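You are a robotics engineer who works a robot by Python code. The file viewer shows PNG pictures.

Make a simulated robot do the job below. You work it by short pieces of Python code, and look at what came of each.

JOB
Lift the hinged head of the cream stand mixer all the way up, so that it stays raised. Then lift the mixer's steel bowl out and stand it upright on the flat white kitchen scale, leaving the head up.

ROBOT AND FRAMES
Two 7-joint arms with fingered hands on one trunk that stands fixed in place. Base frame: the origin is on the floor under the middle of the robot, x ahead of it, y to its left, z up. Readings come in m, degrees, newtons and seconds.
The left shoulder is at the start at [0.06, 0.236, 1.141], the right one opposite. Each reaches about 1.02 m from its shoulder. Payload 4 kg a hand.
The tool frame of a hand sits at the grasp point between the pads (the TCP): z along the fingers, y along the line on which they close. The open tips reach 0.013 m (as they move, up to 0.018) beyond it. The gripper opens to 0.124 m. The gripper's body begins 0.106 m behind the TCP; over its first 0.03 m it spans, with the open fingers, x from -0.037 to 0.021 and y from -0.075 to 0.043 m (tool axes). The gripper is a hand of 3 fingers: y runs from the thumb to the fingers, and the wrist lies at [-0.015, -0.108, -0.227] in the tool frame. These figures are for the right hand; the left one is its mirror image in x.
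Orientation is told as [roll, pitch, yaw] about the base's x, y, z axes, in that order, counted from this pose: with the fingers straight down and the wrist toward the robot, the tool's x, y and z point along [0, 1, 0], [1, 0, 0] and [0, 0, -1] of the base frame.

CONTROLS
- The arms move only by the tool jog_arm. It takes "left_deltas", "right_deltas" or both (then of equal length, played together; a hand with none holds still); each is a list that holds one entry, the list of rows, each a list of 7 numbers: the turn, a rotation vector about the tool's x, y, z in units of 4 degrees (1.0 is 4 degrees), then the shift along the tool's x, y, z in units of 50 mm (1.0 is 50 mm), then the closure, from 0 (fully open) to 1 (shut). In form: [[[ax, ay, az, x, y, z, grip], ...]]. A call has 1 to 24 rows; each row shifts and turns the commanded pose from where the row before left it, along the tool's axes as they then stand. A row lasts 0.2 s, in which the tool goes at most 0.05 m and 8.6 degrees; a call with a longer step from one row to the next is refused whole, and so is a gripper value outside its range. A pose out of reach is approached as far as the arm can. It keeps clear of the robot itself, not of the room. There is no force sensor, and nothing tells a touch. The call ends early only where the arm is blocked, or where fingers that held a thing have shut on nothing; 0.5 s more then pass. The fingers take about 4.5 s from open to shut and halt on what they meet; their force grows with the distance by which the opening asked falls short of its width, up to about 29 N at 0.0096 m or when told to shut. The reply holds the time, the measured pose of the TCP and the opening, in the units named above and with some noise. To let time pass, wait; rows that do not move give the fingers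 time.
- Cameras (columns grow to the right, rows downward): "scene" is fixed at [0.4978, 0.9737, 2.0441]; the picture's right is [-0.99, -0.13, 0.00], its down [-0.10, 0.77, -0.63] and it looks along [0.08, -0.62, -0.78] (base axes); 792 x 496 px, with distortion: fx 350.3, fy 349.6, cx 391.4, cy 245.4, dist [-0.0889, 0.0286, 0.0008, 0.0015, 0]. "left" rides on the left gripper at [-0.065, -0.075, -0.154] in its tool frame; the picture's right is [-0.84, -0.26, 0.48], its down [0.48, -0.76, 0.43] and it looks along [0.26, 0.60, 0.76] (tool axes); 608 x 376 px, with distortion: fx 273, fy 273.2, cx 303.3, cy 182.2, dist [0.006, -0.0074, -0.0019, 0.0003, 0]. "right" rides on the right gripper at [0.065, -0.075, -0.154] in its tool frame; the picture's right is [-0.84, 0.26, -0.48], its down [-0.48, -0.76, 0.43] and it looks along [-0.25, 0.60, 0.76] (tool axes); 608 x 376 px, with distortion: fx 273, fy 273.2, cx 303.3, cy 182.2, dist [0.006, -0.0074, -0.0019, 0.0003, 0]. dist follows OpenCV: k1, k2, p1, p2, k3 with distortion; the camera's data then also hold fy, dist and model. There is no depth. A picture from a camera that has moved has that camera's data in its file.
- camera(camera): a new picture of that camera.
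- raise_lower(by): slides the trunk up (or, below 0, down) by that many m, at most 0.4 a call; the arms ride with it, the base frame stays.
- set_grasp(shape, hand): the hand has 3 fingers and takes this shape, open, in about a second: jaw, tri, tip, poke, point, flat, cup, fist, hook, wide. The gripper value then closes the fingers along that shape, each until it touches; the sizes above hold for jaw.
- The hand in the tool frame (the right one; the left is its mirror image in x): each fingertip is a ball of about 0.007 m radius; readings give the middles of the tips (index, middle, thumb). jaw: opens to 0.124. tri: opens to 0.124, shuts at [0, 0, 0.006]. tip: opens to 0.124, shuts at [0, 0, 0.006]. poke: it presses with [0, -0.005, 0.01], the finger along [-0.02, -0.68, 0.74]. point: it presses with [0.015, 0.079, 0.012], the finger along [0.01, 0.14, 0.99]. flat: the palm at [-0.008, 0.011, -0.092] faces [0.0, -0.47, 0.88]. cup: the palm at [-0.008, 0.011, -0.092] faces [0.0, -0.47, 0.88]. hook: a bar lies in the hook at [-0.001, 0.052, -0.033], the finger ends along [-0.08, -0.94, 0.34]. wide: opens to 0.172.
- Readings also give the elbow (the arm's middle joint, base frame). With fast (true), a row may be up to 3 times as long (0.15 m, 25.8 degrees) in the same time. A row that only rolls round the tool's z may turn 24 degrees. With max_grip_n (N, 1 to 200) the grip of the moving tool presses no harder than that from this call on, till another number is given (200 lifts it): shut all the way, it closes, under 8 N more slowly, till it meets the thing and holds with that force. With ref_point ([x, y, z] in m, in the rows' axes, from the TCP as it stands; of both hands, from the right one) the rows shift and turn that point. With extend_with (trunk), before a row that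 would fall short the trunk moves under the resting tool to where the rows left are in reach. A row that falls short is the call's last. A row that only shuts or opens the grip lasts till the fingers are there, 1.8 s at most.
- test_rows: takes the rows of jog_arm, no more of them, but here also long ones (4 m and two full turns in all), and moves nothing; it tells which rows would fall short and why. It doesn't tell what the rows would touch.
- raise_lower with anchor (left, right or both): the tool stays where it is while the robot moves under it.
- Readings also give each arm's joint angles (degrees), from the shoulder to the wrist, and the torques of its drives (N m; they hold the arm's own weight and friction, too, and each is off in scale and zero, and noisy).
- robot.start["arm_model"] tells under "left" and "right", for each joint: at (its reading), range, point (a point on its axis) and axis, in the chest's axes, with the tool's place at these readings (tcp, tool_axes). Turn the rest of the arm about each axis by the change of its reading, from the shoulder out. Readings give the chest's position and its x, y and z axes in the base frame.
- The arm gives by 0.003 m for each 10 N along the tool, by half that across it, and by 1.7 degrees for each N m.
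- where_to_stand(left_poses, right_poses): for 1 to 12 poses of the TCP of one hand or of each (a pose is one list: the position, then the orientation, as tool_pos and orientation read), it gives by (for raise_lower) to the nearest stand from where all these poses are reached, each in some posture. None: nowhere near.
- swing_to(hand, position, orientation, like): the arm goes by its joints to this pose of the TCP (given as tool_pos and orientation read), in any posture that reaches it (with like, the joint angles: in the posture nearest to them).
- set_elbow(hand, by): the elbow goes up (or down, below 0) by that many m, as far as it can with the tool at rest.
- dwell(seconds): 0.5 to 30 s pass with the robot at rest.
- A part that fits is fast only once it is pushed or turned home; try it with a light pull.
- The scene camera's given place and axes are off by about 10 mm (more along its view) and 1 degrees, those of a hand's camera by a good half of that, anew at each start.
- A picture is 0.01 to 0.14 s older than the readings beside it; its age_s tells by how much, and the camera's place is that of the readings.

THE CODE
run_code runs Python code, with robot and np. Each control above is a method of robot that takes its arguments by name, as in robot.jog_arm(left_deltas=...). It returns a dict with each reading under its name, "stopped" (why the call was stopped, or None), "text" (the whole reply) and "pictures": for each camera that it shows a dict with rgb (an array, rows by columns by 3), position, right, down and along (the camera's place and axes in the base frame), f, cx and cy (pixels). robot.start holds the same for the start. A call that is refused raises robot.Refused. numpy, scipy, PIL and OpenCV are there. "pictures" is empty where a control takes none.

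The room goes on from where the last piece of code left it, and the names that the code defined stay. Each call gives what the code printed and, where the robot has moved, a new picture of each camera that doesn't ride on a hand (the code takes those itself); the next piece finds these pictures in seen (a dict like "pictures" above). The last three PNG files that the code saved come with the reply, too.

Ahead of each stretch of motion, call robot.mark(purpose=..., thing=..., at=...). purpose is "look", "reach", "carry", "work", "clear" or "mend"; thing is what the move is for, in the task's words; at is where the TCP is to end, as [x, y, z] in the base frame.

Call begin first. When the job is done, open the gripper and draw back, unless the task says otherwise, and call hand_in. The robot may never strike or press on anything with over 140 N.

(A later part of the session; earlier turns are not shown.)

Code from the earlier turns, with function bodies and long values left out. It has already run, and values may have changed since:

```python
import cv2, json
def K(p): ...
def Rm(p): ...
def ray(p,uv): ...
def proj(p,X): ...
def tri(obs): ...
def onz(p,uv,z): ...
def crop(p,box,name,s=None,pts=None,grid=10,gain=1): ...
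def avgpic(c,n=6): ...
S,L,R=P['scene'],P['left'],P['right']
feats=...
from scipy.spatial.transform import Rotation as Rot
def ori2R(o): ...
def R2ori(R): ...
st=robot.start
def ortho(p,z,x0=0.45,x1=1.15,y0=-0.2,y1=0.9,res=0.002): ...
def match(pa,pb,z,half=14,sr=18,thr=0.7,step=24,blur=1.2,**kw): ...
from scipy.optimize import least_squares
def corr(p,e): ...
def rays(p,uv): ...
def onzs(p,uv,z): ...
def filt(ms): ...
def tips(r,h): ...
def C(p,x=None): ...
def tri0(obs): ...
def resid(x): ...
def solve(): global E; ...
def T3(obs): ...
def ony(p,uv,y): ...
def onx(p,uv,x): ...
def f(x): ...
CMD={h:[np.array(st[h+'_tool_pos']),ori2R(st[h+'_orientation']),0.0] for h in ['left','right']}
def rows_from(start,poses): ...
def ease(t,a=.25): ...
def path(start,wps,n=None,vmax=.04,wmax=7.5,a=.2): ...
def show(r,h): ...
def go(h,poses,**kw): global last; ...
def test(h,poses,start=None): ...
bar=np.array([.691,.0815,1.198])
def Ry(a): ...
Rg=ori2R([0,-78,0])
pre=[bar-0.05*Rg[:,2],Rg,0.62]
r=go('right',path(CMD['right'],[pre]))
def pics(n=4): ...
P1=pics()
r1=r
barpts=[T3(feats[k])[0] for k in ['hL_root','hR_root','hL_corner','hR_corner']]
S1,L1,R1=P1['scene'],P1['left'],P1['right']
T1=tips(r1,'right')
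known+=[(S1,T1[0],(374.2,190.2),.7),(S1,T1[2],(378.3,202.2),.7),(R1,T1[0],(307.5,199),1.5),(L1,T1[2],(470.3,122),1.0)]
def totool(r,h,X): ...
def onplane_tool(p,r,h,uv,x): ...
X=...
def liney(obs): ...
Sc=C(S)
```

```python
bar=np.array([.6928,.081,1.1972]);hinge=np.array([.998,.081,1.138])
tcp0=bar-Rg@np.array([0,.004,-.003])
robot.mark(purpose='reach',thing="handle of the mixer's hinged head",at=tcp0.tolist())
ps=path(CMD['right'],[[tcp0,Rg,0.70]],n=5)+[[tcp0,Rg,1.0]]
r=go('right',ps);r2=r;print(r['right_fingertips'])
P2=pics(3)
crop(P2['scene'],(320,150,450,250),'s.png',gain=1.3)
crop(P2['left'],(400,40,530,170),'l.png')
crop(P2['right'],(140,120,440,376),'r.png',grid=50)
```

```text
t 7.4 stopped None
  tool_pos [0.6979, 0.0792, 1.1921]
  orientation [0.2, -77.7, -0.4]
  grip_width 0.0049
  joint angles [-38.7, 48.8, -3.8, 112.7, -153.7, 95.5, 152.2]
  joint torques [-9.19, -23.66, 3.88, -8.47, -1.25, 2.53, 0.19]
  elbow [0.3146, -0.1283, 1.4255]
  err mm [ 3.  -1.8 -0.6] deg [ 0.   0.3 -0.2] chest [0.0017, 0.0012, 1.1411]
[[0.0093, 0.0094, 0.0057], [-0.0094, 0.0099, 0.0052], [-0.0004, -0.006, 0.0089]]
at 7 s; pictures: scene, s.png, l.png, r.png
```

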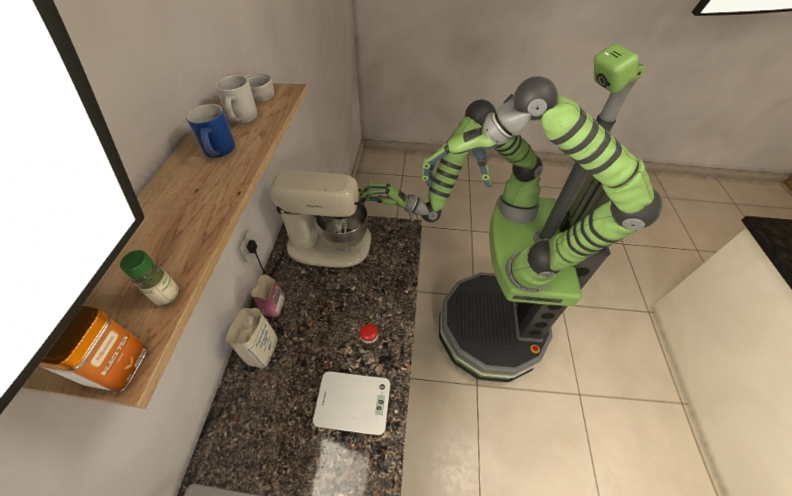

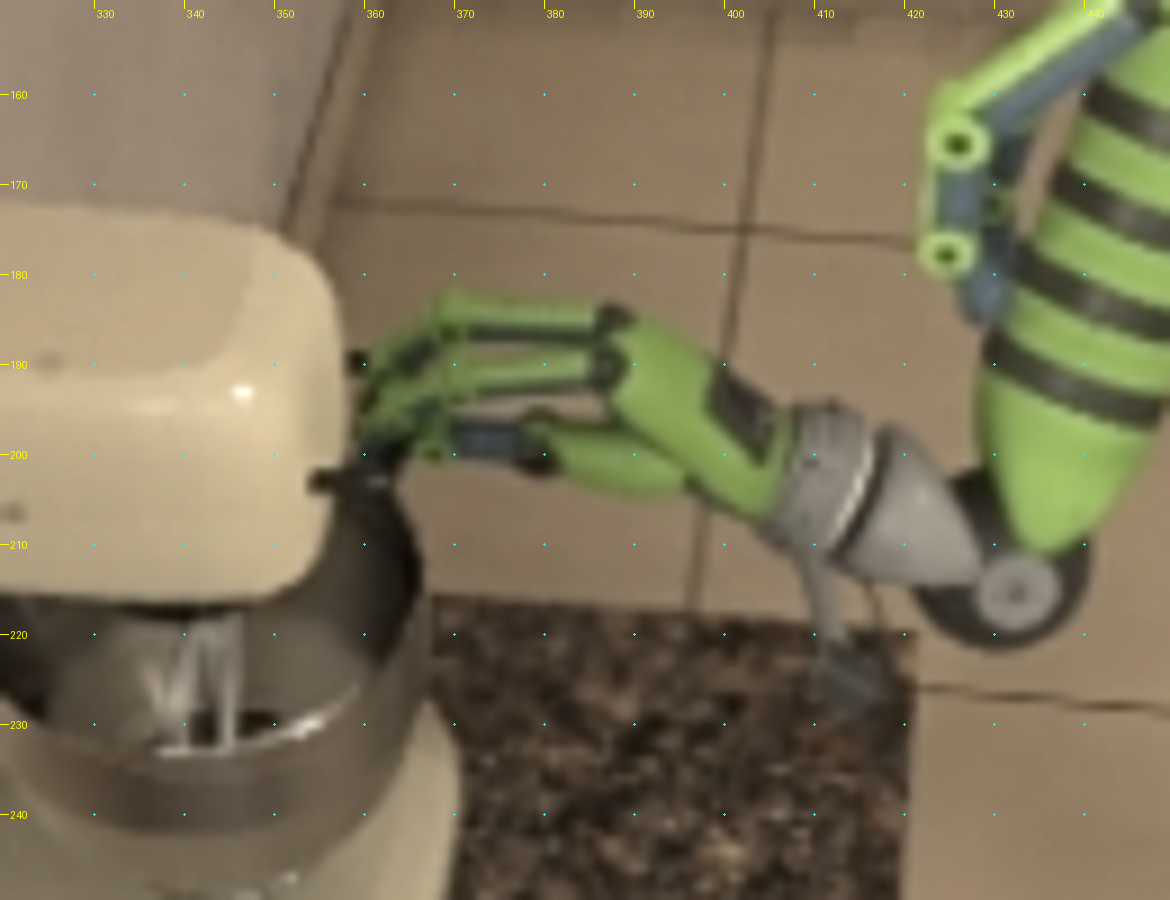

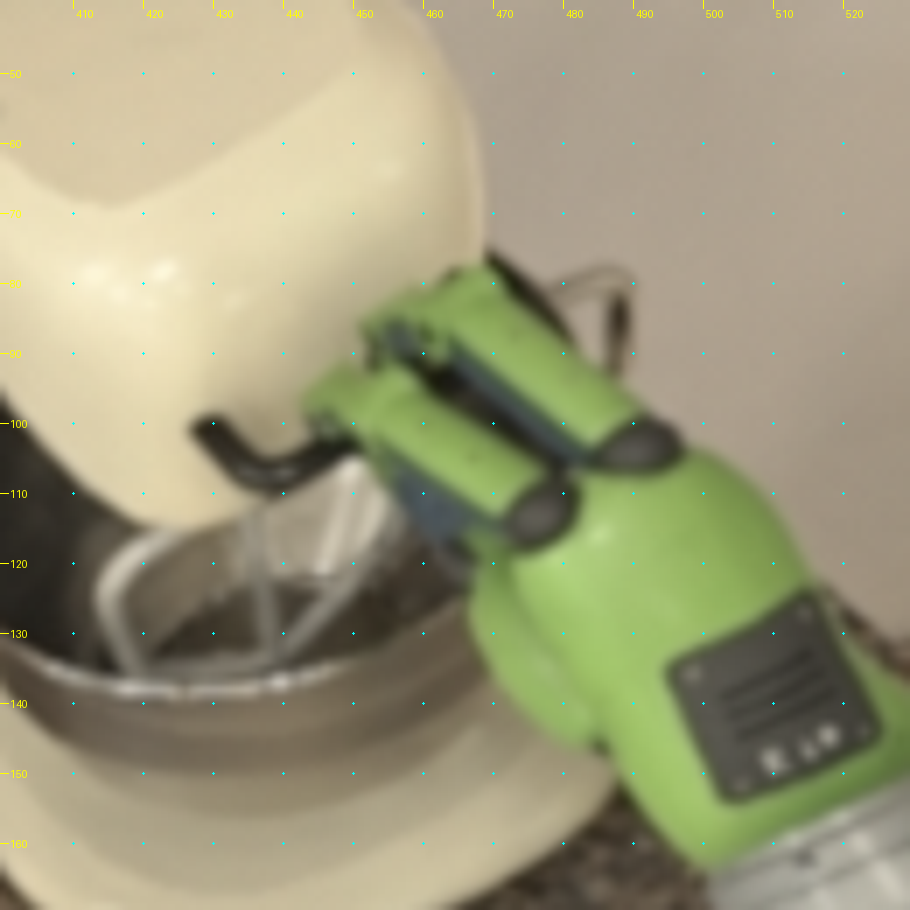

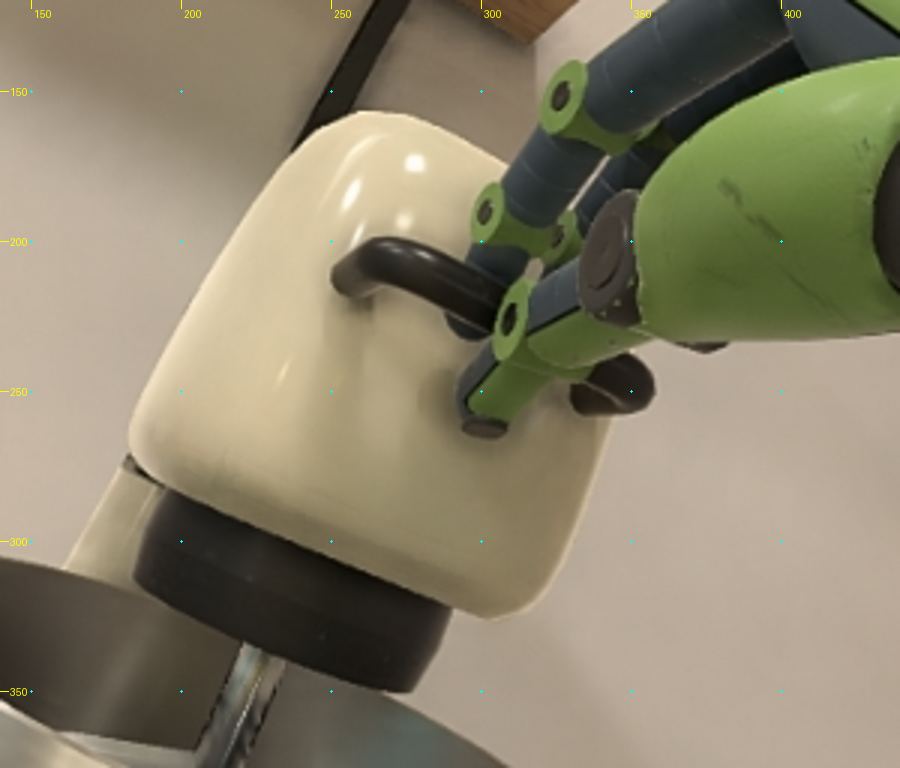

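```python
AM=st['arm_model']
def fk(h,q,r):
    m=AM[h];pts=np.array(m['point']);ax=np.array(m['axis']);tcp=np.array(m['tcp']);Rt=np.array(m['tool_axes']).T
    for i in range(7):
        Ri=Rot.from_rotvec(ax[i]/np.linalg.norm(ax[i])*np.radians(q[i]-m['at'][i])).as_matrix()
        pts[i+1:]=pts[i]+(pts[i+1:]-pts[i])@Ri.T;ax[i+1:]=ax[i+1:]@Ri.T;tcp=pts[i]+Ri@(tcp-pts[i]);Rt=Ri@Rt
    c=np.array(r['chest position']);return pts+c,ax,tcp+c,Rt
def Jv(pts,ax,X,n=7):
    J=np.zeros((3,7))
    for i in range(n): J[:,i]=np.cross(ax[i],X-pts[i])
    return J
def greg(h,r):
    pts,ax,tcp,Rt=fk(h,r[h+'_joint angles'],r)
    return np.array([Jv(pts,ax,pts[3],3)[2],Jv(pts,ax,pts[5],5)[2],Jv(pts,ax,tcp+Rt@[0,-.03,-.12])[2]]).T,Jv(pts,ax,tcp)
A=np.vstack([greg('right',st)[0],greg('right',r1)[0],greg('left',st)[0]]);b=np.r_[st['right_joint torques'],r1['right_joint torques'],st['left_joint torques']]
gw=np.linalg.lstsq(A,b,rcond=None)[0];print(gw,(A@gw-b).round(2))
def force(h,r):
    A,J=greg(h,r);t=np.array(r[h+'_joint torques'])-A@gw;w=np.array([1,1,1.5,1.5,4,4,6.])
    return np.linalg.lstsq(J.T*w[:,None],t*w,rcond=None)[0].round(1)
print('force by hand',force('right',r1),force('right',r2))
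bt=np.array([0,.004,-.005])
def arcpose(a,rot=None):
    Rr=Ry(a if rot is None else rot)@Rg
    return [hinge+Ry(a)@(bar-hinge)-Rr@bt,Rr,1.0]
robot.mark(purpose='work',thing="hinged head of the stand mixer",at=arcpose(50)[0].tolist())
n=12
r=go('right',[arcpose(a) for a in 30*ease(np.arange(1,n+1)/n)]);r3=r;print(r['right_fingertips'],force('right',r))
P3=pics(3)
crop(P3['scene'],(250,110,430,280),'s.png',gain=1.3)
crop(P3['left'],(330,0,608,200),'l.png',grid=20)
crop(P3['right'],(140,120,440,376),'r.png',grid=50)
```

```text
[35.39482823 13.53808898  9.42857368] [ 0.36 -0.28 -0.28  0.21  0.1  -0.06 -0.    0.4  -0.19 -0.53  0.52  0.04
  0.13 -0.01 -0.7   0.37  0.32 -0.55  0.02  0.02  0.03]
force by hand [0.7 0.8 0. ] [-2.7  0.6  6.1]
t 10.4 stopped None
  tool_pos [0.7651, 0.0814, 1.335]
  orientation [-0.4, -48.0, 0.5]
  grip_width 0.0043
  joint angles [-37.3, 34.2, 2.3, 86.9, -117.0, 47.1, 108.8]
  joint torques [-7.18, -26.35, 3.33, -14.57, -2.17, 1.45, 0.23]
  elbow [0.2613, -0.1907, 1.4822]
  err mm [ 0.8  0.4 -0.6] deg [-0.3 -0.   0.2] chest [0.0014, 0.0012, 1.1411]
[[0.0035, 0.0091, 0.005], [-0.0088, 0.0084, 0.0047], [-0.0029, -0.0074, 0.0067]] [ 1.5 -1.2  9.4]
at 10 s; pictures: scene, s.png, l.png, r.png
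```

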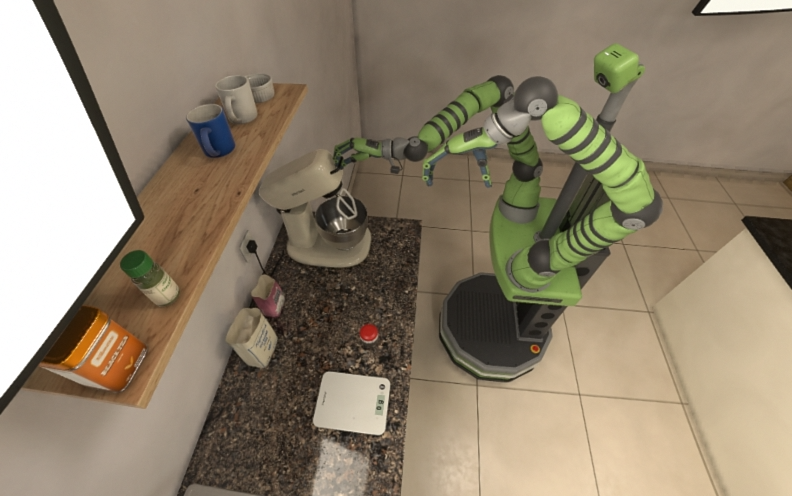

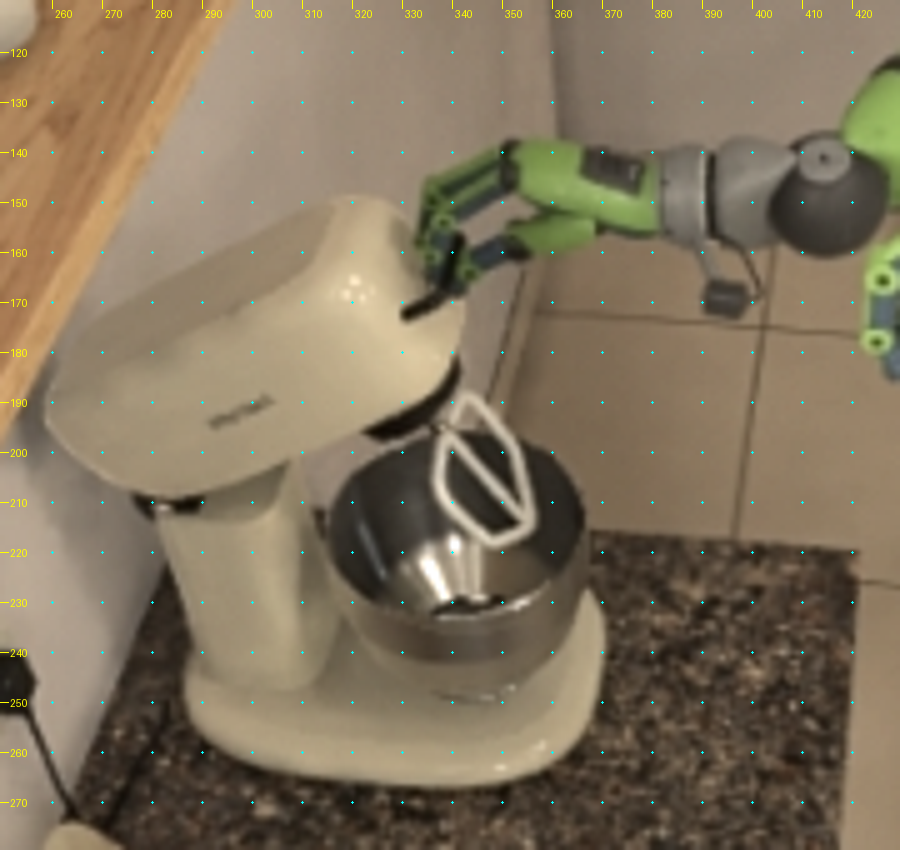

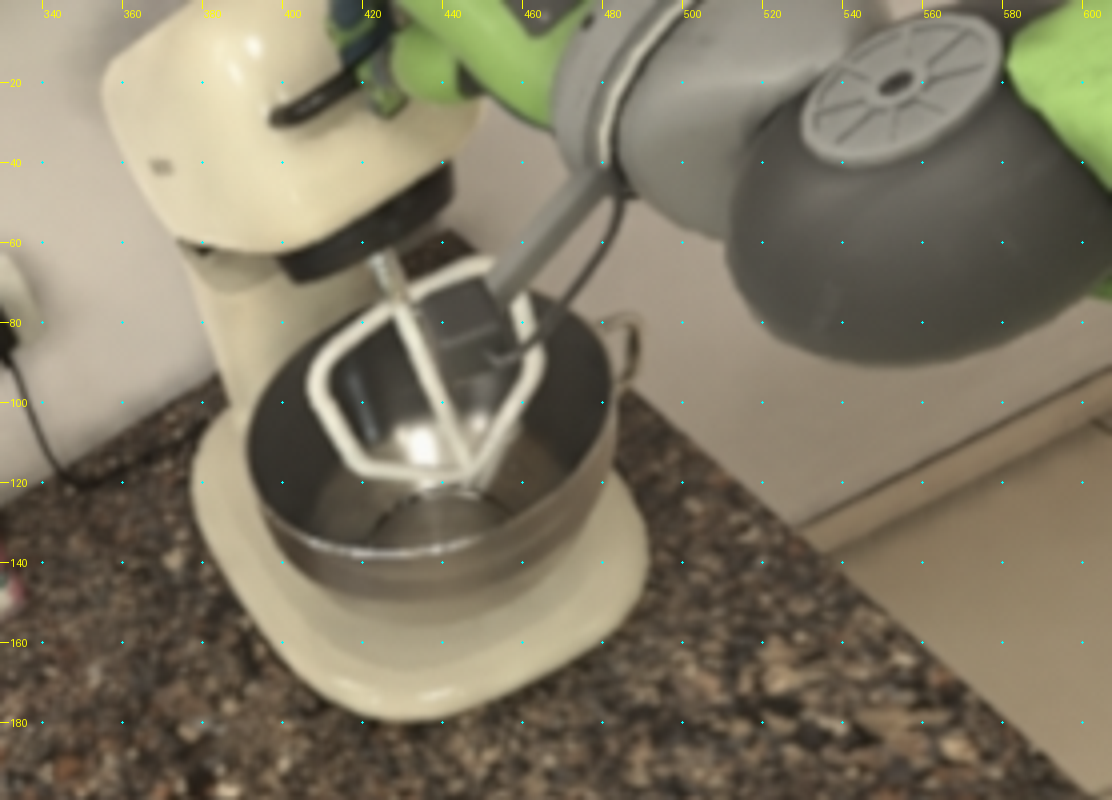

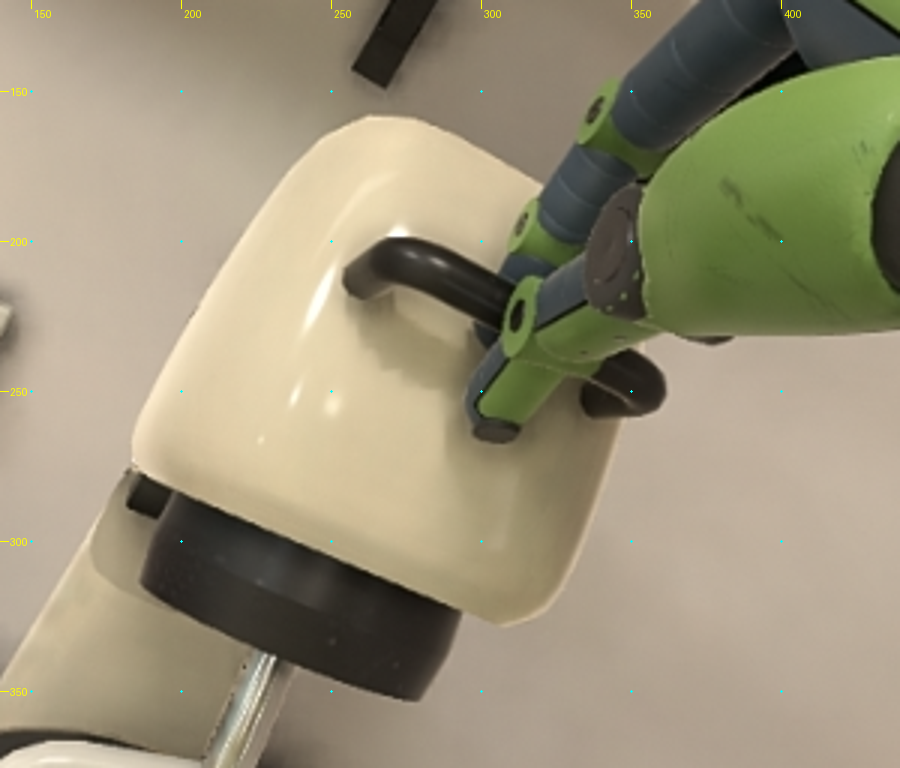

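```python
def baseshift(p,ref=P3['left'],box=(385,125,495,185)):
    x0,y0,x1,y1=box;a=ref['rgb'].astype(np.float32).mean(2)[y0:y1,x0:x1];b=p['rgb'].astype(np.float32).mean(2)[y0-10:y1+10,x0-10:x1+10]
    m=cv2.matchTemplate(b,a,cv2.TM_CCOEFF_NORMED);_,mx,_,(u,v)=cv2.minMaxLoc(m)
    if min(u,v)==0 or max(u,v)==20: return np.array([u-10.,v-10])
    du=.5*(m[v,u-1]-m[v,u+1])/(m[v,u-1]-2*mx+m[v,u+1]);dv=.5*(m[v-1,u]-m[v+1,u])/(m[v-1,u]-2*mx+m[v+1,u])
    return np.array([u+du-10,v+dv-10]).round(2)
def rotf(a): return a if a<36 else 36+(a-36)*.6
a0=30
for a in [36,39,41.5,44,46.5,49,51.5,54,56.5]:
    n=3 if a-a0>4 else 1
    r=go('right',[arcpose(x,rotf(x)) for x in np.linspace(a0,a,n+1)[1:]]);a0=a
    F=force('right',r);rad=Ry(a)@(bar-hinge);rad/=np.linalg.norm(rad);tan=Ry(90)@rad
    bs=baseshift(robot.camera(camera='left')['pictures']['left'])
    print('ANGLE',a,'Ft',(F@tan).round(1),'Fr',(F@rad).round(1),'base',bs,r['right_fingertips'])
    if r['stopped'] or abs(F@tan)>15 or abs(F@rad)>20 or r['right_grip_width']>.008 or np.abs(bs).max()>0.8: break
r4=r;P4=pics(3)
crop(P4['scene'],(230,100,430,280),'s.png',gain=1.3)
crop(P4['left'],(300,0,608,200),'l.png',grid=20)
crop(P4['right'],(140,80,440,376),'r.png',grid=50)
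```

```text
t 11.4 stopped None
  tool_pos [0.7882, 0.082, 1.36]
  orientation [0.1, -41.7, -0.1]
  grip_width 0.0041
  joint angles [-35.7, 36.8, 4.2, 74.7, -100.1, 43.5, 89.9]
  joint torques [-5.91, -28.05, 2.03, -14.78, -2.15, 1.01, 0.04]
  elbow [0.2767, -0.1858, 1.471]
  err mm [1.9 1.  1.1] deg [ 0.1  0.3 -0. ] chest [0.0015, 0.0016, 1.1411]
ANGLE 36 Ft 6.7 Fr 6.0 base [ 0.17 -0.04] [[0.0035, 0.0091, 0.005], [-0.0088, 0.0084, 0.0047], [-0.0029, -0.0074, 0.0067]]
t 12.2 stopped None
  tool_pos [0.7999, 0.0817, 1.3699]
  orientation [-0.2, -40.0, 0.2]
  grip_width 0.004
  joint angles [-34.7, 38.8, 5.5, 68.7, -94.2, 43.3, 81.8]
  joint torques [-7.98, -27.59, 3.1, -14.46, -2.24, 0.07, 0.16]
  elbow [0.2849, -0.1812, 1.462]
  err mm [1.7 0.7 0.2] deg [-0.2  0.2  0.1] chest [0.0015, 0.0013, 1.1411]
ANGLE 39 Ft 6.7 Fr 5.8 base [-0.09  0.04] [[0.0035, 0.0091, 0.005], [-0.0088, 0.0084, 0.0047], [-0.0029, -0.0074, 0.0067]]
t 12.9 stopped None
  tool_pos [0.8107, 0.0803, 1.378]
  orientation [0.2, -38.5, -0.4]
  grip_width 0.0003
  joint angles [-33.9, 40.7, 6.9, 63.3, -89.4, 44.2, 75.5]
  joint torques [-9.82, -29.68, 4.18, -15.09, -2.34, -0.7, 0.24]
  elbow [0.299, -0.1743, 1.4565]
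  err mm [ 2.  -0.7 -0.2] deg [ 0.2  0.2 -0.3] chest [0.0019, 0.0012, 1.1411]
ANGLE 41.5 Ft 6.8 Fr 8.5 base [0.02 0.02] [[0.01, 0.0083, 0.0057], [-0.01, 0.0095, 0.0054], [-0.0014, -0.0052, 0.0073]]
t 13.7 stopped None
  tool_pos [0.8222, 0.0815, 1.3868]
  orientation [-0.2, -36.8, -0.1]
  grip_width 0.0002
  joint angles [-32.9, 43.4, 8.8, 56.6, -84.5, 45.4, 67.9]
  joint torques [-11.82, -29.86, 5.45, -14.29, -1.88, -1.29, 0.24]
  elbow [0.3104, -0.1651, 1.446]
  err mm [2.8 0.5 0.6] deg [-0.2  0.4 -0.2] chest [0.0021, 0.001, 1.1411]
ANGLE 44 Ft 3.9 Fr 10.0 base [ 0.04 -0.  ] [[0.0086, 0.0096, 0.006], [-0.0107, 0.0102, 0.0054], [-0.0017, -0.0049, 0.007]]
t 14.4 stopped None
  tool_pos [0.8345, 0.0802, 1.3932]
  orientation [-0.3, -35.4, -0.1]
  grip_width 0.0016
  joint angles [-32.2, 46.4, 10.7, 49.3, -80.4, 47.1, 60.7]
  joint torques [-12.36, -32.3, 4.77, -14.3, -2.08, -1.46, 0.23]
  elbow [0.3228, -0.1572, 1.4321]
  err mm [ 4.  -0.8 -0.5] deg [-0.2  0.3 -0.3] chest [0.0023, 0.0014, 1.1404]
ANGLE 46.5 Ft 3.3 Fr 11.5 base [0.13 0.02] [[0.0086, 0.0096, 0.006], [-0.0107, 0.0102, 0.0054], [-0.0013, -0.0043, 0.0079]]
t 15.2 stopped None
  tool_pos [0.8414, 0.0799, 1.3991]
  orientation [0.1, -33.9, -0.5]
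  grip_width 0.003
  joint angles [-31.8, 49.8, 12.7, 41.6, -76.7, 49.4, 54.1]
  joint torques [-11.49, -36.97, 3.95, -16.87, -3.05, -3.35, 0.41]
  elbow [0.3367, -0.1411, 1.4164]
  err mm [-0.6 -1.1 -1.7] deg [ 0.1  0.3 -0.4] chest [0.002, 0.0018, 1.1396]
ANGLE 49 Ft 12.6 Fr 12.7 base [-0.11 -0.03] [[0.0092, 0.0092, 0.0064], [-0.0118, 0.0094, 0.0051], [-0.0026, -0.005, 0.0079]]
t 16.0 stopped None
  tool_pos [0.8536, 0.082, 1.4047]
  orientation [-0.4, -32.2, 0.0]
  grip_width 0.0066
  joint angles [-32.3, 56.2, 15.5, 27.9, -72.7, 53.4, 43.8]
  joint torques [-11.06, -42.38, 2.17, -19.26, -3.9, -5.96, 0.55]
  elbow [0.3511, -0.1129, 1.385]
  err mm [-0.1  1.  -2.6] deg [-0.3  0.5 -0.2] chest [0.0015, 0.0017, 1.1396]
ANGLE 51.5 Ft 22.5 Fr 15.5 base [-0.33 -0.91] [[0.0091, 0.006, 0.0052], [-0.01, 0.0059, 0.0042], [-0.003, -0.0095, 0.0097]]
at 16 s; pictures: scene, s.png, l.png, r.png
```

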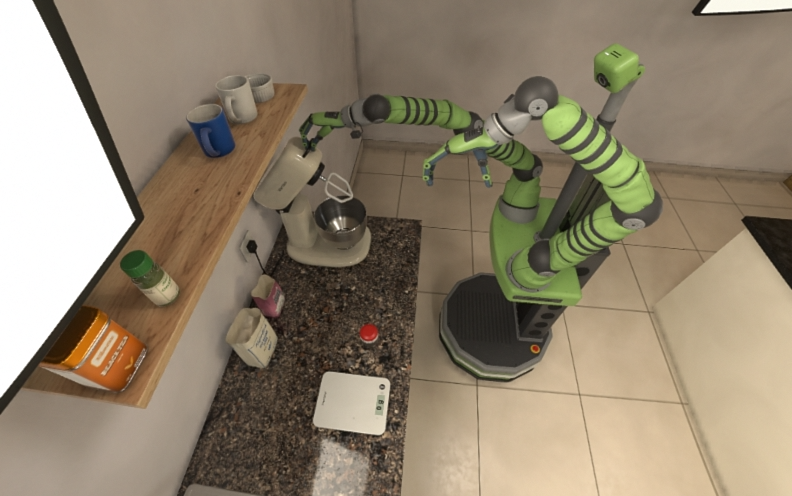

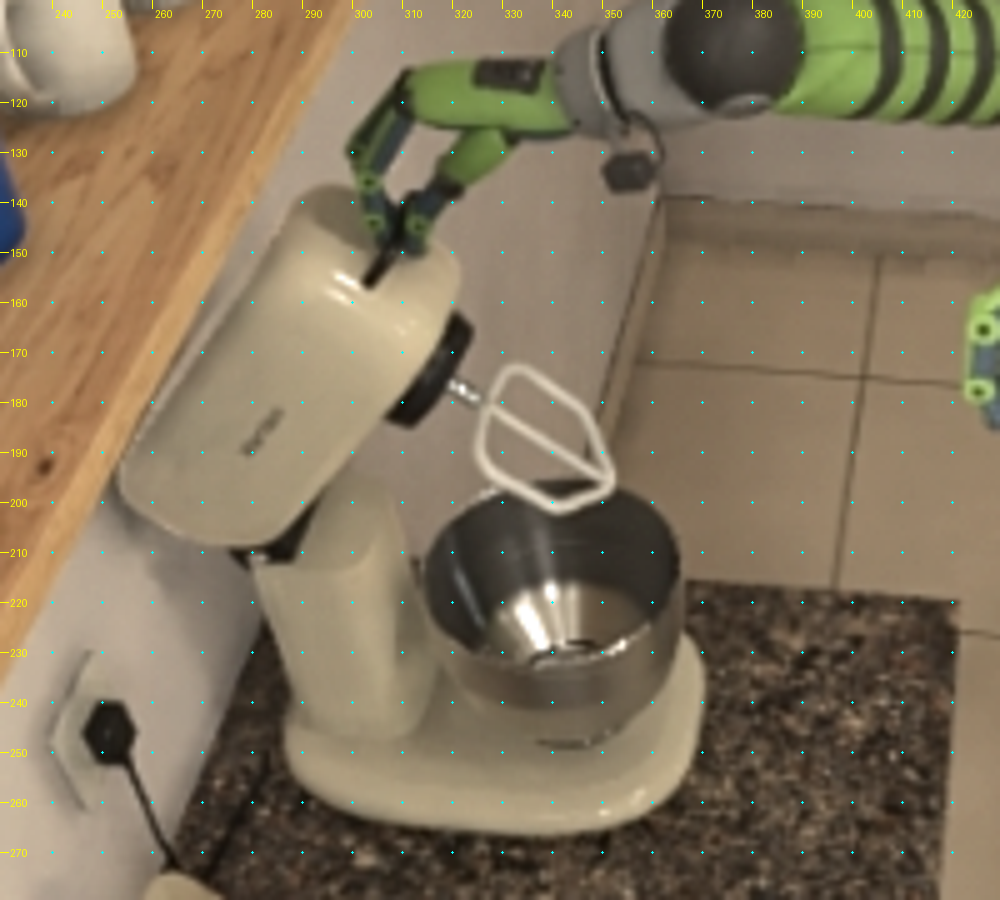

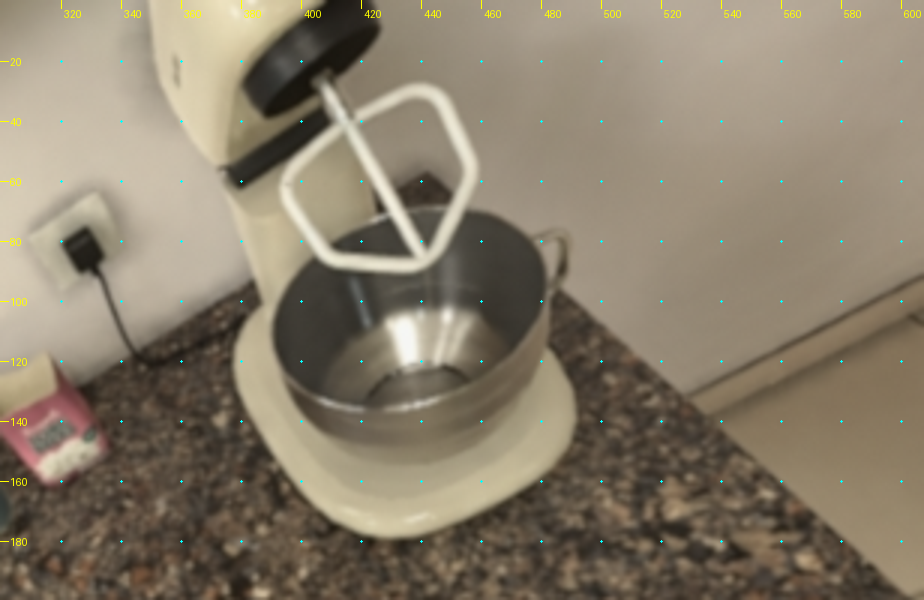

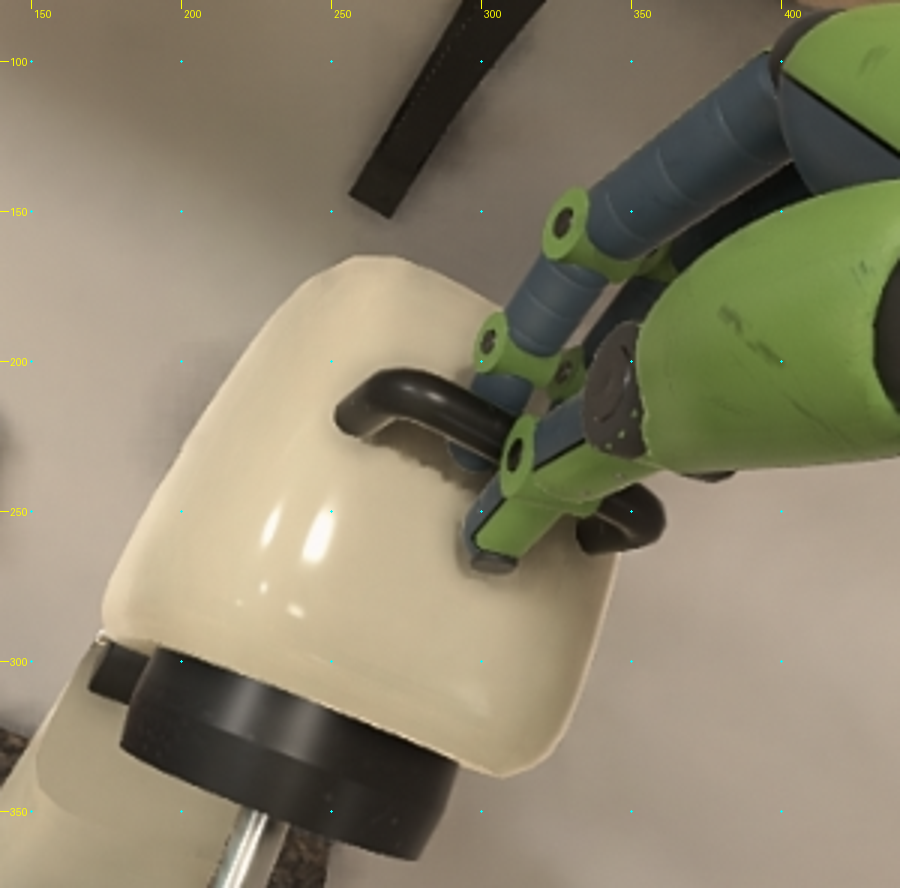

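```python
pe=arcpose(49.8,rotf(51.5)); pe[0]=pe[0]-0.002*pe[1][:,2]
robot.mark(purpose='clear',thing="handle of the mixer's hinged head",at=[0.55,-0.2,1.45])
r=go('right',[[pe[0],pe[1],0.95],[pe[0],pe[1],0.55]]);r5=r;print(force('right',r),r['right_fingertips'])
P5=pics(5);print(baseshift(P5['left']))
crop(P5['scene'],(230,100,430,280),'s.png',gain=1.3)
crop(P5['left'],(340,0,510,190),'l.png',grid=10)
crop(P5['right'],(140,80,440,376),'r.png',grid=20)
```

```text
t 17.6 stopped None
  tool_pos [0.8448, 0.0791, 1.4074]
  orientation [-0.3, -32.9, 0.0]
  grip_width 0.0555
  joint angles [-31.9, 52.6, 14.3, 34.4, -73.8, 51.7, 47.7]
  joint torques [-8.48, -23.97, 2.9, -8.38, -0.65, -0.74, 0.11]
  elbow [0.3425, -0.1325, 1.4018]
  err mm [ 0.3 -1.9  2.8] deg [-0.3 -0.2 -0.2] chest [0.0023, 0.0006, 1.14]
[ 0.3  0.  -0.1] [[0.0081, 0.0346, 0.0049], [-0.009, 0.035, 0.0048], [0.0002, -0.0358, 0.0073]]
[-0.11  0.02]
at 18 s; pictures: scene, s.png, l.png, r.png
```

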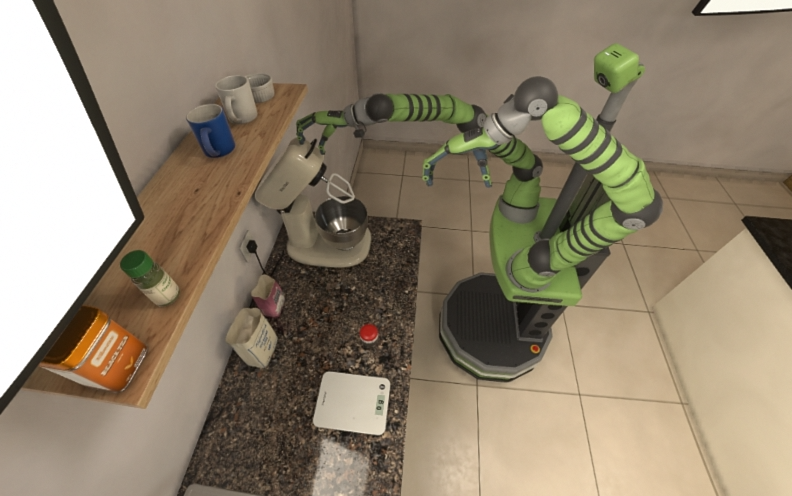

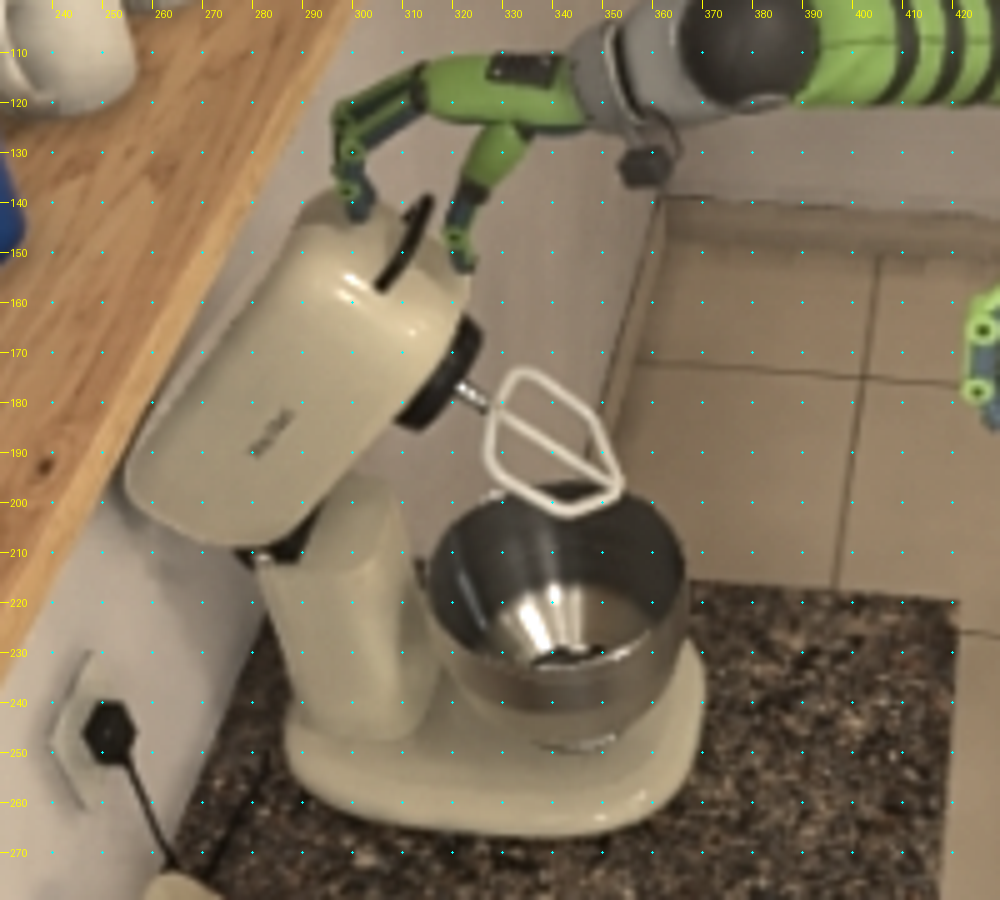

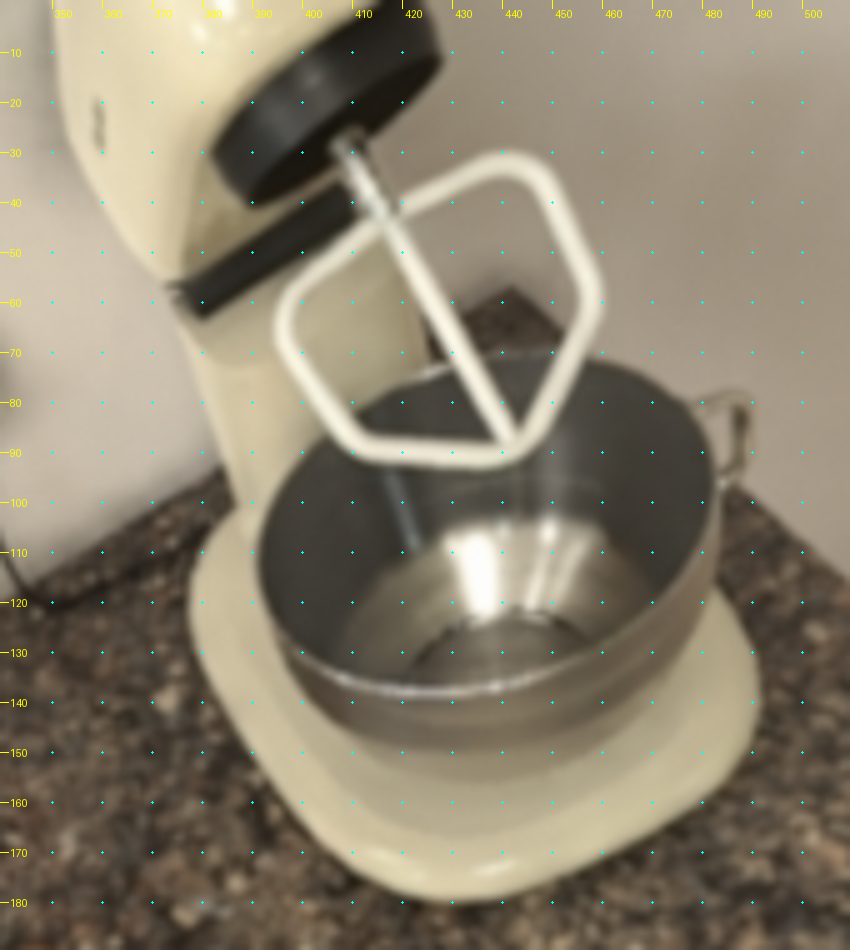

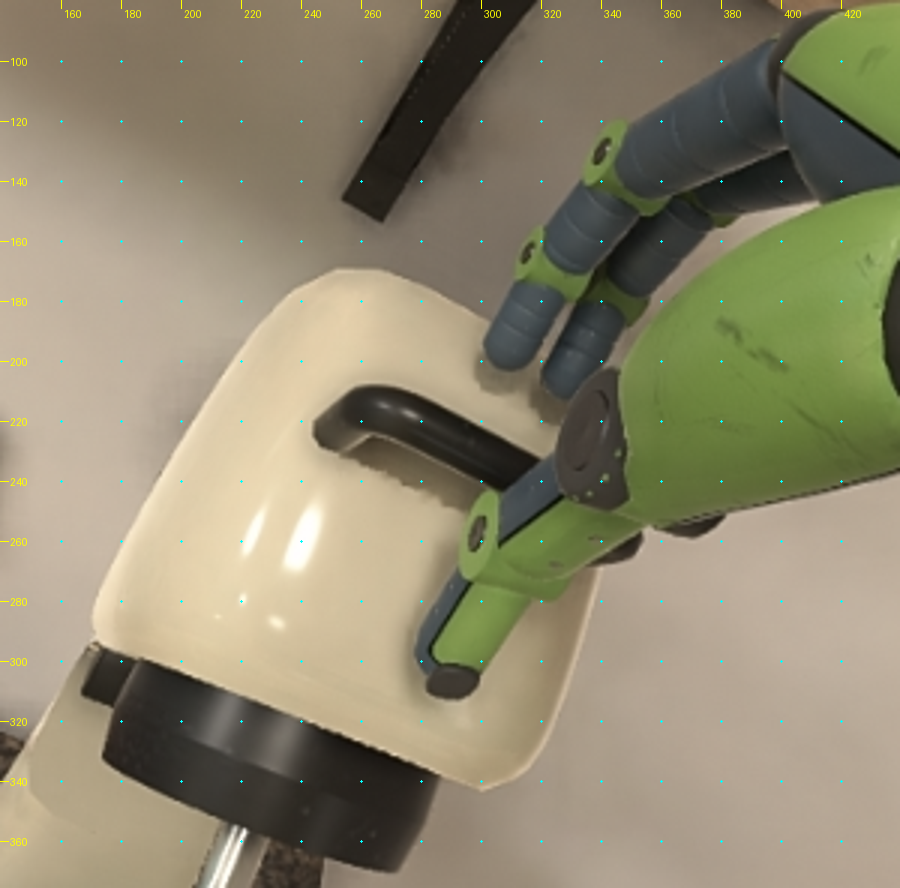

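```python
S5,L5,R5=P5['scene'],P5['left'],P5['right']
for n,a,b in [('tip',(353,196.5),(442,89.5)),('Llow',(342.5,202.5),(411,89)),('Lup',(328,194),(395.5,63)),('Rlow',(347.5,182.5),(458.5,59)),('Rup',(333.5,173),(443,31.5)),('top',(328.5,182),(416,43))]:
    print(n,T3([(S5,a),(L5,b)]))
print('hinge pin',T3([(S5,(281.5,211.3)),(L5,(373.5,58.3)),(R5,(170,296))]))
Sc,Lc,Rc,R1c=C(S5),C(L5),C(R),C(R1)
rim=[(Sc,[(315.3,216),(320,227),(326,230.7),(340,233.2),(353,230.8),(362,224),(366.5,213),(363,204),(345,195.5),(329,198.3),(320,204.5)]),
(Lc,[(391,110),(395,126),(407,135.3),(425,138),(445,135.5),(465,125),(478,110),(482.5,95),(475,80),(460,71),(445,69.5),(425,74),(400,92.5)]),
(Rc,[(186,90.5),(173,99.5),(167,115),(171,131),(190,149),(210,157),(230,157.5),(248,149),(254.5,134),(251,117)]),
(R1c,[(120,316),(100,323),(104,344),(130,362),(150,368)])]
def f(x):
    a=np.linspace(0,2*np.pi,1500);c=np.c_[x[0]+x[3]*np.cos(a),x[1]+x[3]*np.sin(a),0*a+x[2]]
    return np.concatenate([[cv2.pointPolygonTest(proj(p,c).astype(np.float32),tuple(map(float,u)),True) for u in uv] for p,uv in rim])
s=least_squares(f,[.787,.081,1.10,.098],diff_step=1e-3);print('rim',s.x,s.fun.round(1));bw=s.x
def circ(c,r,z,n=60):
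    a=np.linspace(0,2*np.pi,n,endpoint=False);return np.c_[c[0]+r*np.cos(a),c[1]+r*np.sin(a),0*a+z]
X=np.vstack([circ(bw,bw[3],bw[2]),circ(bw,.092,1.02),circ(bw,.05,.96)])
crop(S5,(295,185,380,275),'s.png',gain=1.5,pts=proj(Sc,X))
crop(R,(145,85,275,200),'l.png',gain=1.3,pts=proj(Rc,X))
crop(R1,(50,290,300,376),'r.png',gain=1.3,pts=proj(R1c,X))
```

```text
tip (array([0.732 , 0.0814, 1.1935]), [[0.2, 0.3], [0.1, -0.7]])
Llow (array([0.7596, 0.1295, 1.2098]), [[-0.1, -0.1], [-0.0, 0.2]])
Lup (array([0.8054, 0.1319, 1.2491]), [[-0.2, -0.4], [-0.1, 0.8]])
Rlow (array([0.7603, 0.0303, 1.2129]), [[0.1, 0.2], [0.1, -0.3]])
Rup (array([0.8068, 0.0307, 1.2528]), [[0.1, 0.3], [0.1, -0.8]])
top (array([0.8135, 0.082 , 1.2574]), [[-0.1, -0.2], [-0.1, 0.5]])
hinge pin (array([0.9957, 0.1285, 1.1382]), [[0.4, 0.3], [0.3, 0.2], [0.7, -1.8]])
rim [0.78621918 0.0804923  1.10202974 0.09764441] [ 0.  -0.5 -0.4 -0.4 -0.9 -0.3  0.4  0.8  0.1 -0.1 -0.2  0.2 -0.6 -1.
 -0.3 -0.8 -0.2  0.5  0.2  0.9 -0.2 -0.3  0.1  1.4 -0.1  0.3 -0.1 -0.6
  0.2  0.1 -0.1 -0.9 -0.7 -0.8 -0.4  1.8 -2.5 -1.   3.7]
at 18 s; pictures: s.png, l.png, r.png
```

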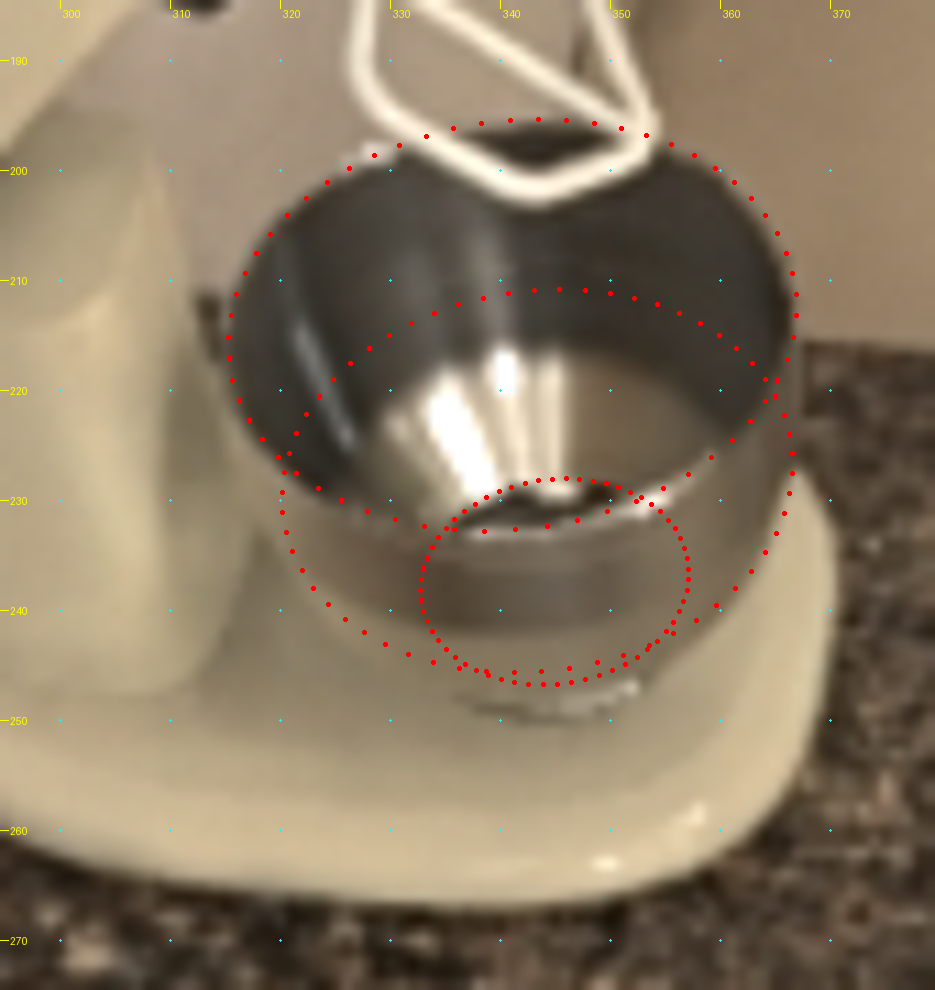

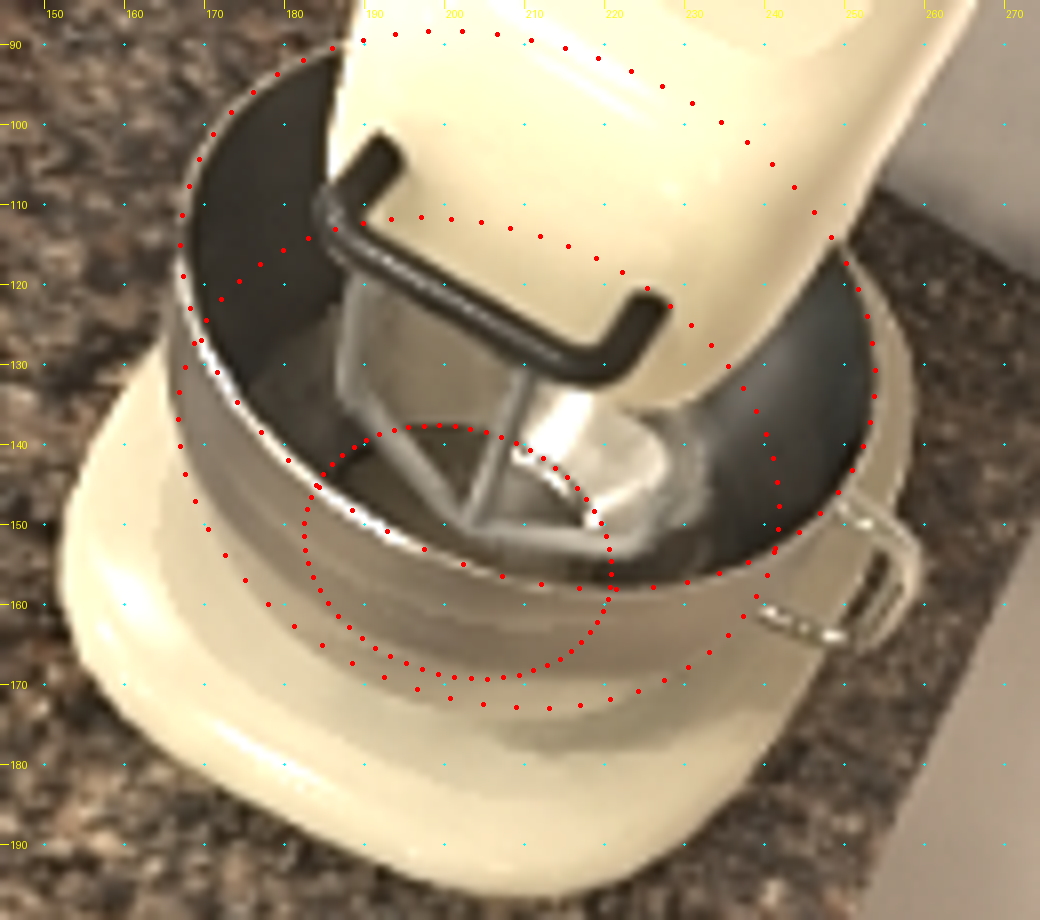

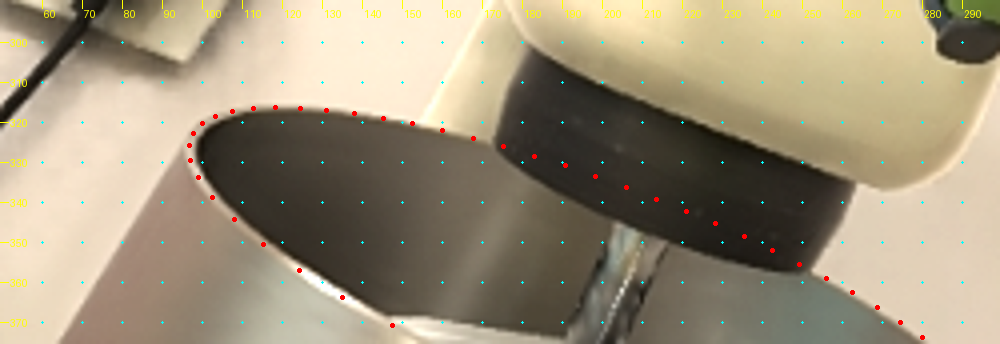

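```python
for n,a,b in [('idx PIP',(303.3,136),(327.3,153.5)),('idx DIP',(304.5,144.3),(302.3,193.7)),('th IP',(312.8,144.8),(311.3,232))]:
    X,e=T3([(P4['scene'],a),(P4['right'],b)]);print(n,totool(r4,'right',X),e)
for n,a,b in [('idx PIP',(298.7,129.3),(340,130)),('idx DIP',(299,137.3),(315,164)),('th IP',(320.7,147.2),(298.5,257))]:
    X,e=T3([(P5['scene'],a),(P5['right'],b)]);print('half',n,totool(r5,'right',X),e)
def axisdist(p,uv,c):
    o,d=ray(p,uv);t=((np.array(c[:2])-o[:2])@d[:2])/(d[:2]@d[:2]);X=o+t*d;return np.linalg.norm(X[:2]-c[:2]).round(4),X[2].round(4)
for uv in [(96,324),(80,350),(64,375)]: print(axisdist(R1c,uv,bw))
def prof(p,uv,c):
    o,d=ray(p,uv);return [(z,np.linalg.norm(onz(p,uv,z)[:2]-c[:2]).round(4)) for z in [.94,.95,.96,.97,1.0,1.01,1.02]]
print('seat ring S',prof(Sc,(345,250),bw));print('seat hl S',prof(Sc,(352,247),bw))
print('inner bottom S',prof(Sc,(346,229.3),bw));print('inner bottom L',prof(Lc,(440,122.3),bw),prof(Lc,(457,128),bw),prof(Lc,(421,133),bw))
az=140;rad=np.array([np.cos(np.radians(az)),np.sin(np.radians(az)),0])
Rb=ori2R([0,-37,az-180]);c0=np.array([bw[0],bw[1],0])
tcpb=c0+rad*.097+[0,0,1.064]
preb=tcpb+[0,0,.05]+rad*.01
sc=np.array([.66,.703,0]);Rs_=ori2R([0,-37,-12]);rad2=-np.array([np.cos(np.radians(-12)),np.sin(np.radians(-12)),0])
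ps=path(CMD['left'],[[preb,Rb,.6]],n=10)+[[tcpb,Rb,.6],[tcpb+[0,0,.04],Rb,1]]
ps+=path(ps[-1],[[sc+rad2*.097+[0,0,1.12],Rs_,1]],n=8)+[[sc+rad2*.097+[0,0,1.04],Rs_,1]]
r=test('left',ps)
```

```text
idx PIP [ 0.0218  0.0314 -0.0406] [[-0.0, -0.3], [-1.6, 0.6]]
idx DIP [ 0.0192  0.0173 -0.0122] [[-0.1, -0.4], [-1.8, 0.9]]
th IP [ 0.0074 -0.006  -0.0158] [[-0.1, -0.3], [-1.4, 0.8]]
half idx PIP [ 0.0165  0.0579 -0.0396] [[0.0, -0.1], [-0.4, 0.2]]
half idx DIP [ 0.0159  0.0463 -0.0123] [[-0.0, -0.0], [-0.1, 0.0]]
half th IP [ 0.0113 -0.0236 -0.0168] [[-0.2, -0.5], [-2.3, 1.6]]
(np.float64(0.0984), np.float64(1.1009))
(np.float64(0.0983), np.float64(1.0811))
(np.float64(0.0987), np.float64(1.0631))
seat ring S [(0.94, np.float64(0.051)), (0.95, np.float64(0.0588)), (0.96, np.float64(0.0667)), (0.97, np.float64(0.0746)), (1.0, np.float64(0.0982)), (1.01, np.float64(0.1061)), (1.02, np.float64(0.114))]
seat hl S [(0.94, np.float64(0.0463)), (0.95, np.float64(0.0534)), (0.96, np.float64(0.0607)), (0.97, np.float64(0.0682)), (1.0, np.float64(0.0912)), (1.01, np.float64(0.099)), (1.02, np.float64(0.1067))]
inner bottom S [(0.94, np.float64(0.0605)), (0.95, np.float64(0.0517)), (0.96, np.float64(0.043)), (0.97, np.float64(0.0343)), (1.0, np.float64(0.0111)), (1.01, np.float64(0.0094)), (1.02, np.float64(0.0146))]
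inner bottom L [(0.94, np.float64(0.0608)), (0.95, np.float64(0.0535)), (0.96, np.float64(0.046)), (0.97, np.float64(0.0387)), (1.0, np.float64(0.0171)), (1.01, np.float64(0.011)), (1.02, np.float64(0.0076))] [(0.94, np.float64(0.0545)), (0.95, np.float64(0.0507)), (0.96, np.float64(0.0476)), (0.97, np.float64(0.0454)), (1.0, np.float64(0.0454)), (1.01, np.float64(0.0476)), (1.02, np.float64(0.0506))] [(0.94, np.float64(0.059)), (0.95, np.float64(0.0541)), (0.96, np.float64(0.0498)), (0.97, np.float64(0.0463)), (1.0, np.float64(0.0417)), (1.01, np.float64(0.0425)), (1.02, np.float64(0.0446))]
every row is in reach
left fingertips at the last pose, as now bent (base frame): [[0.618, 0.702, 1.078], [0.622, 0.718, 1.078], [0.51, 0.733, 0.998]]
at 18 s; pictures: scene
```

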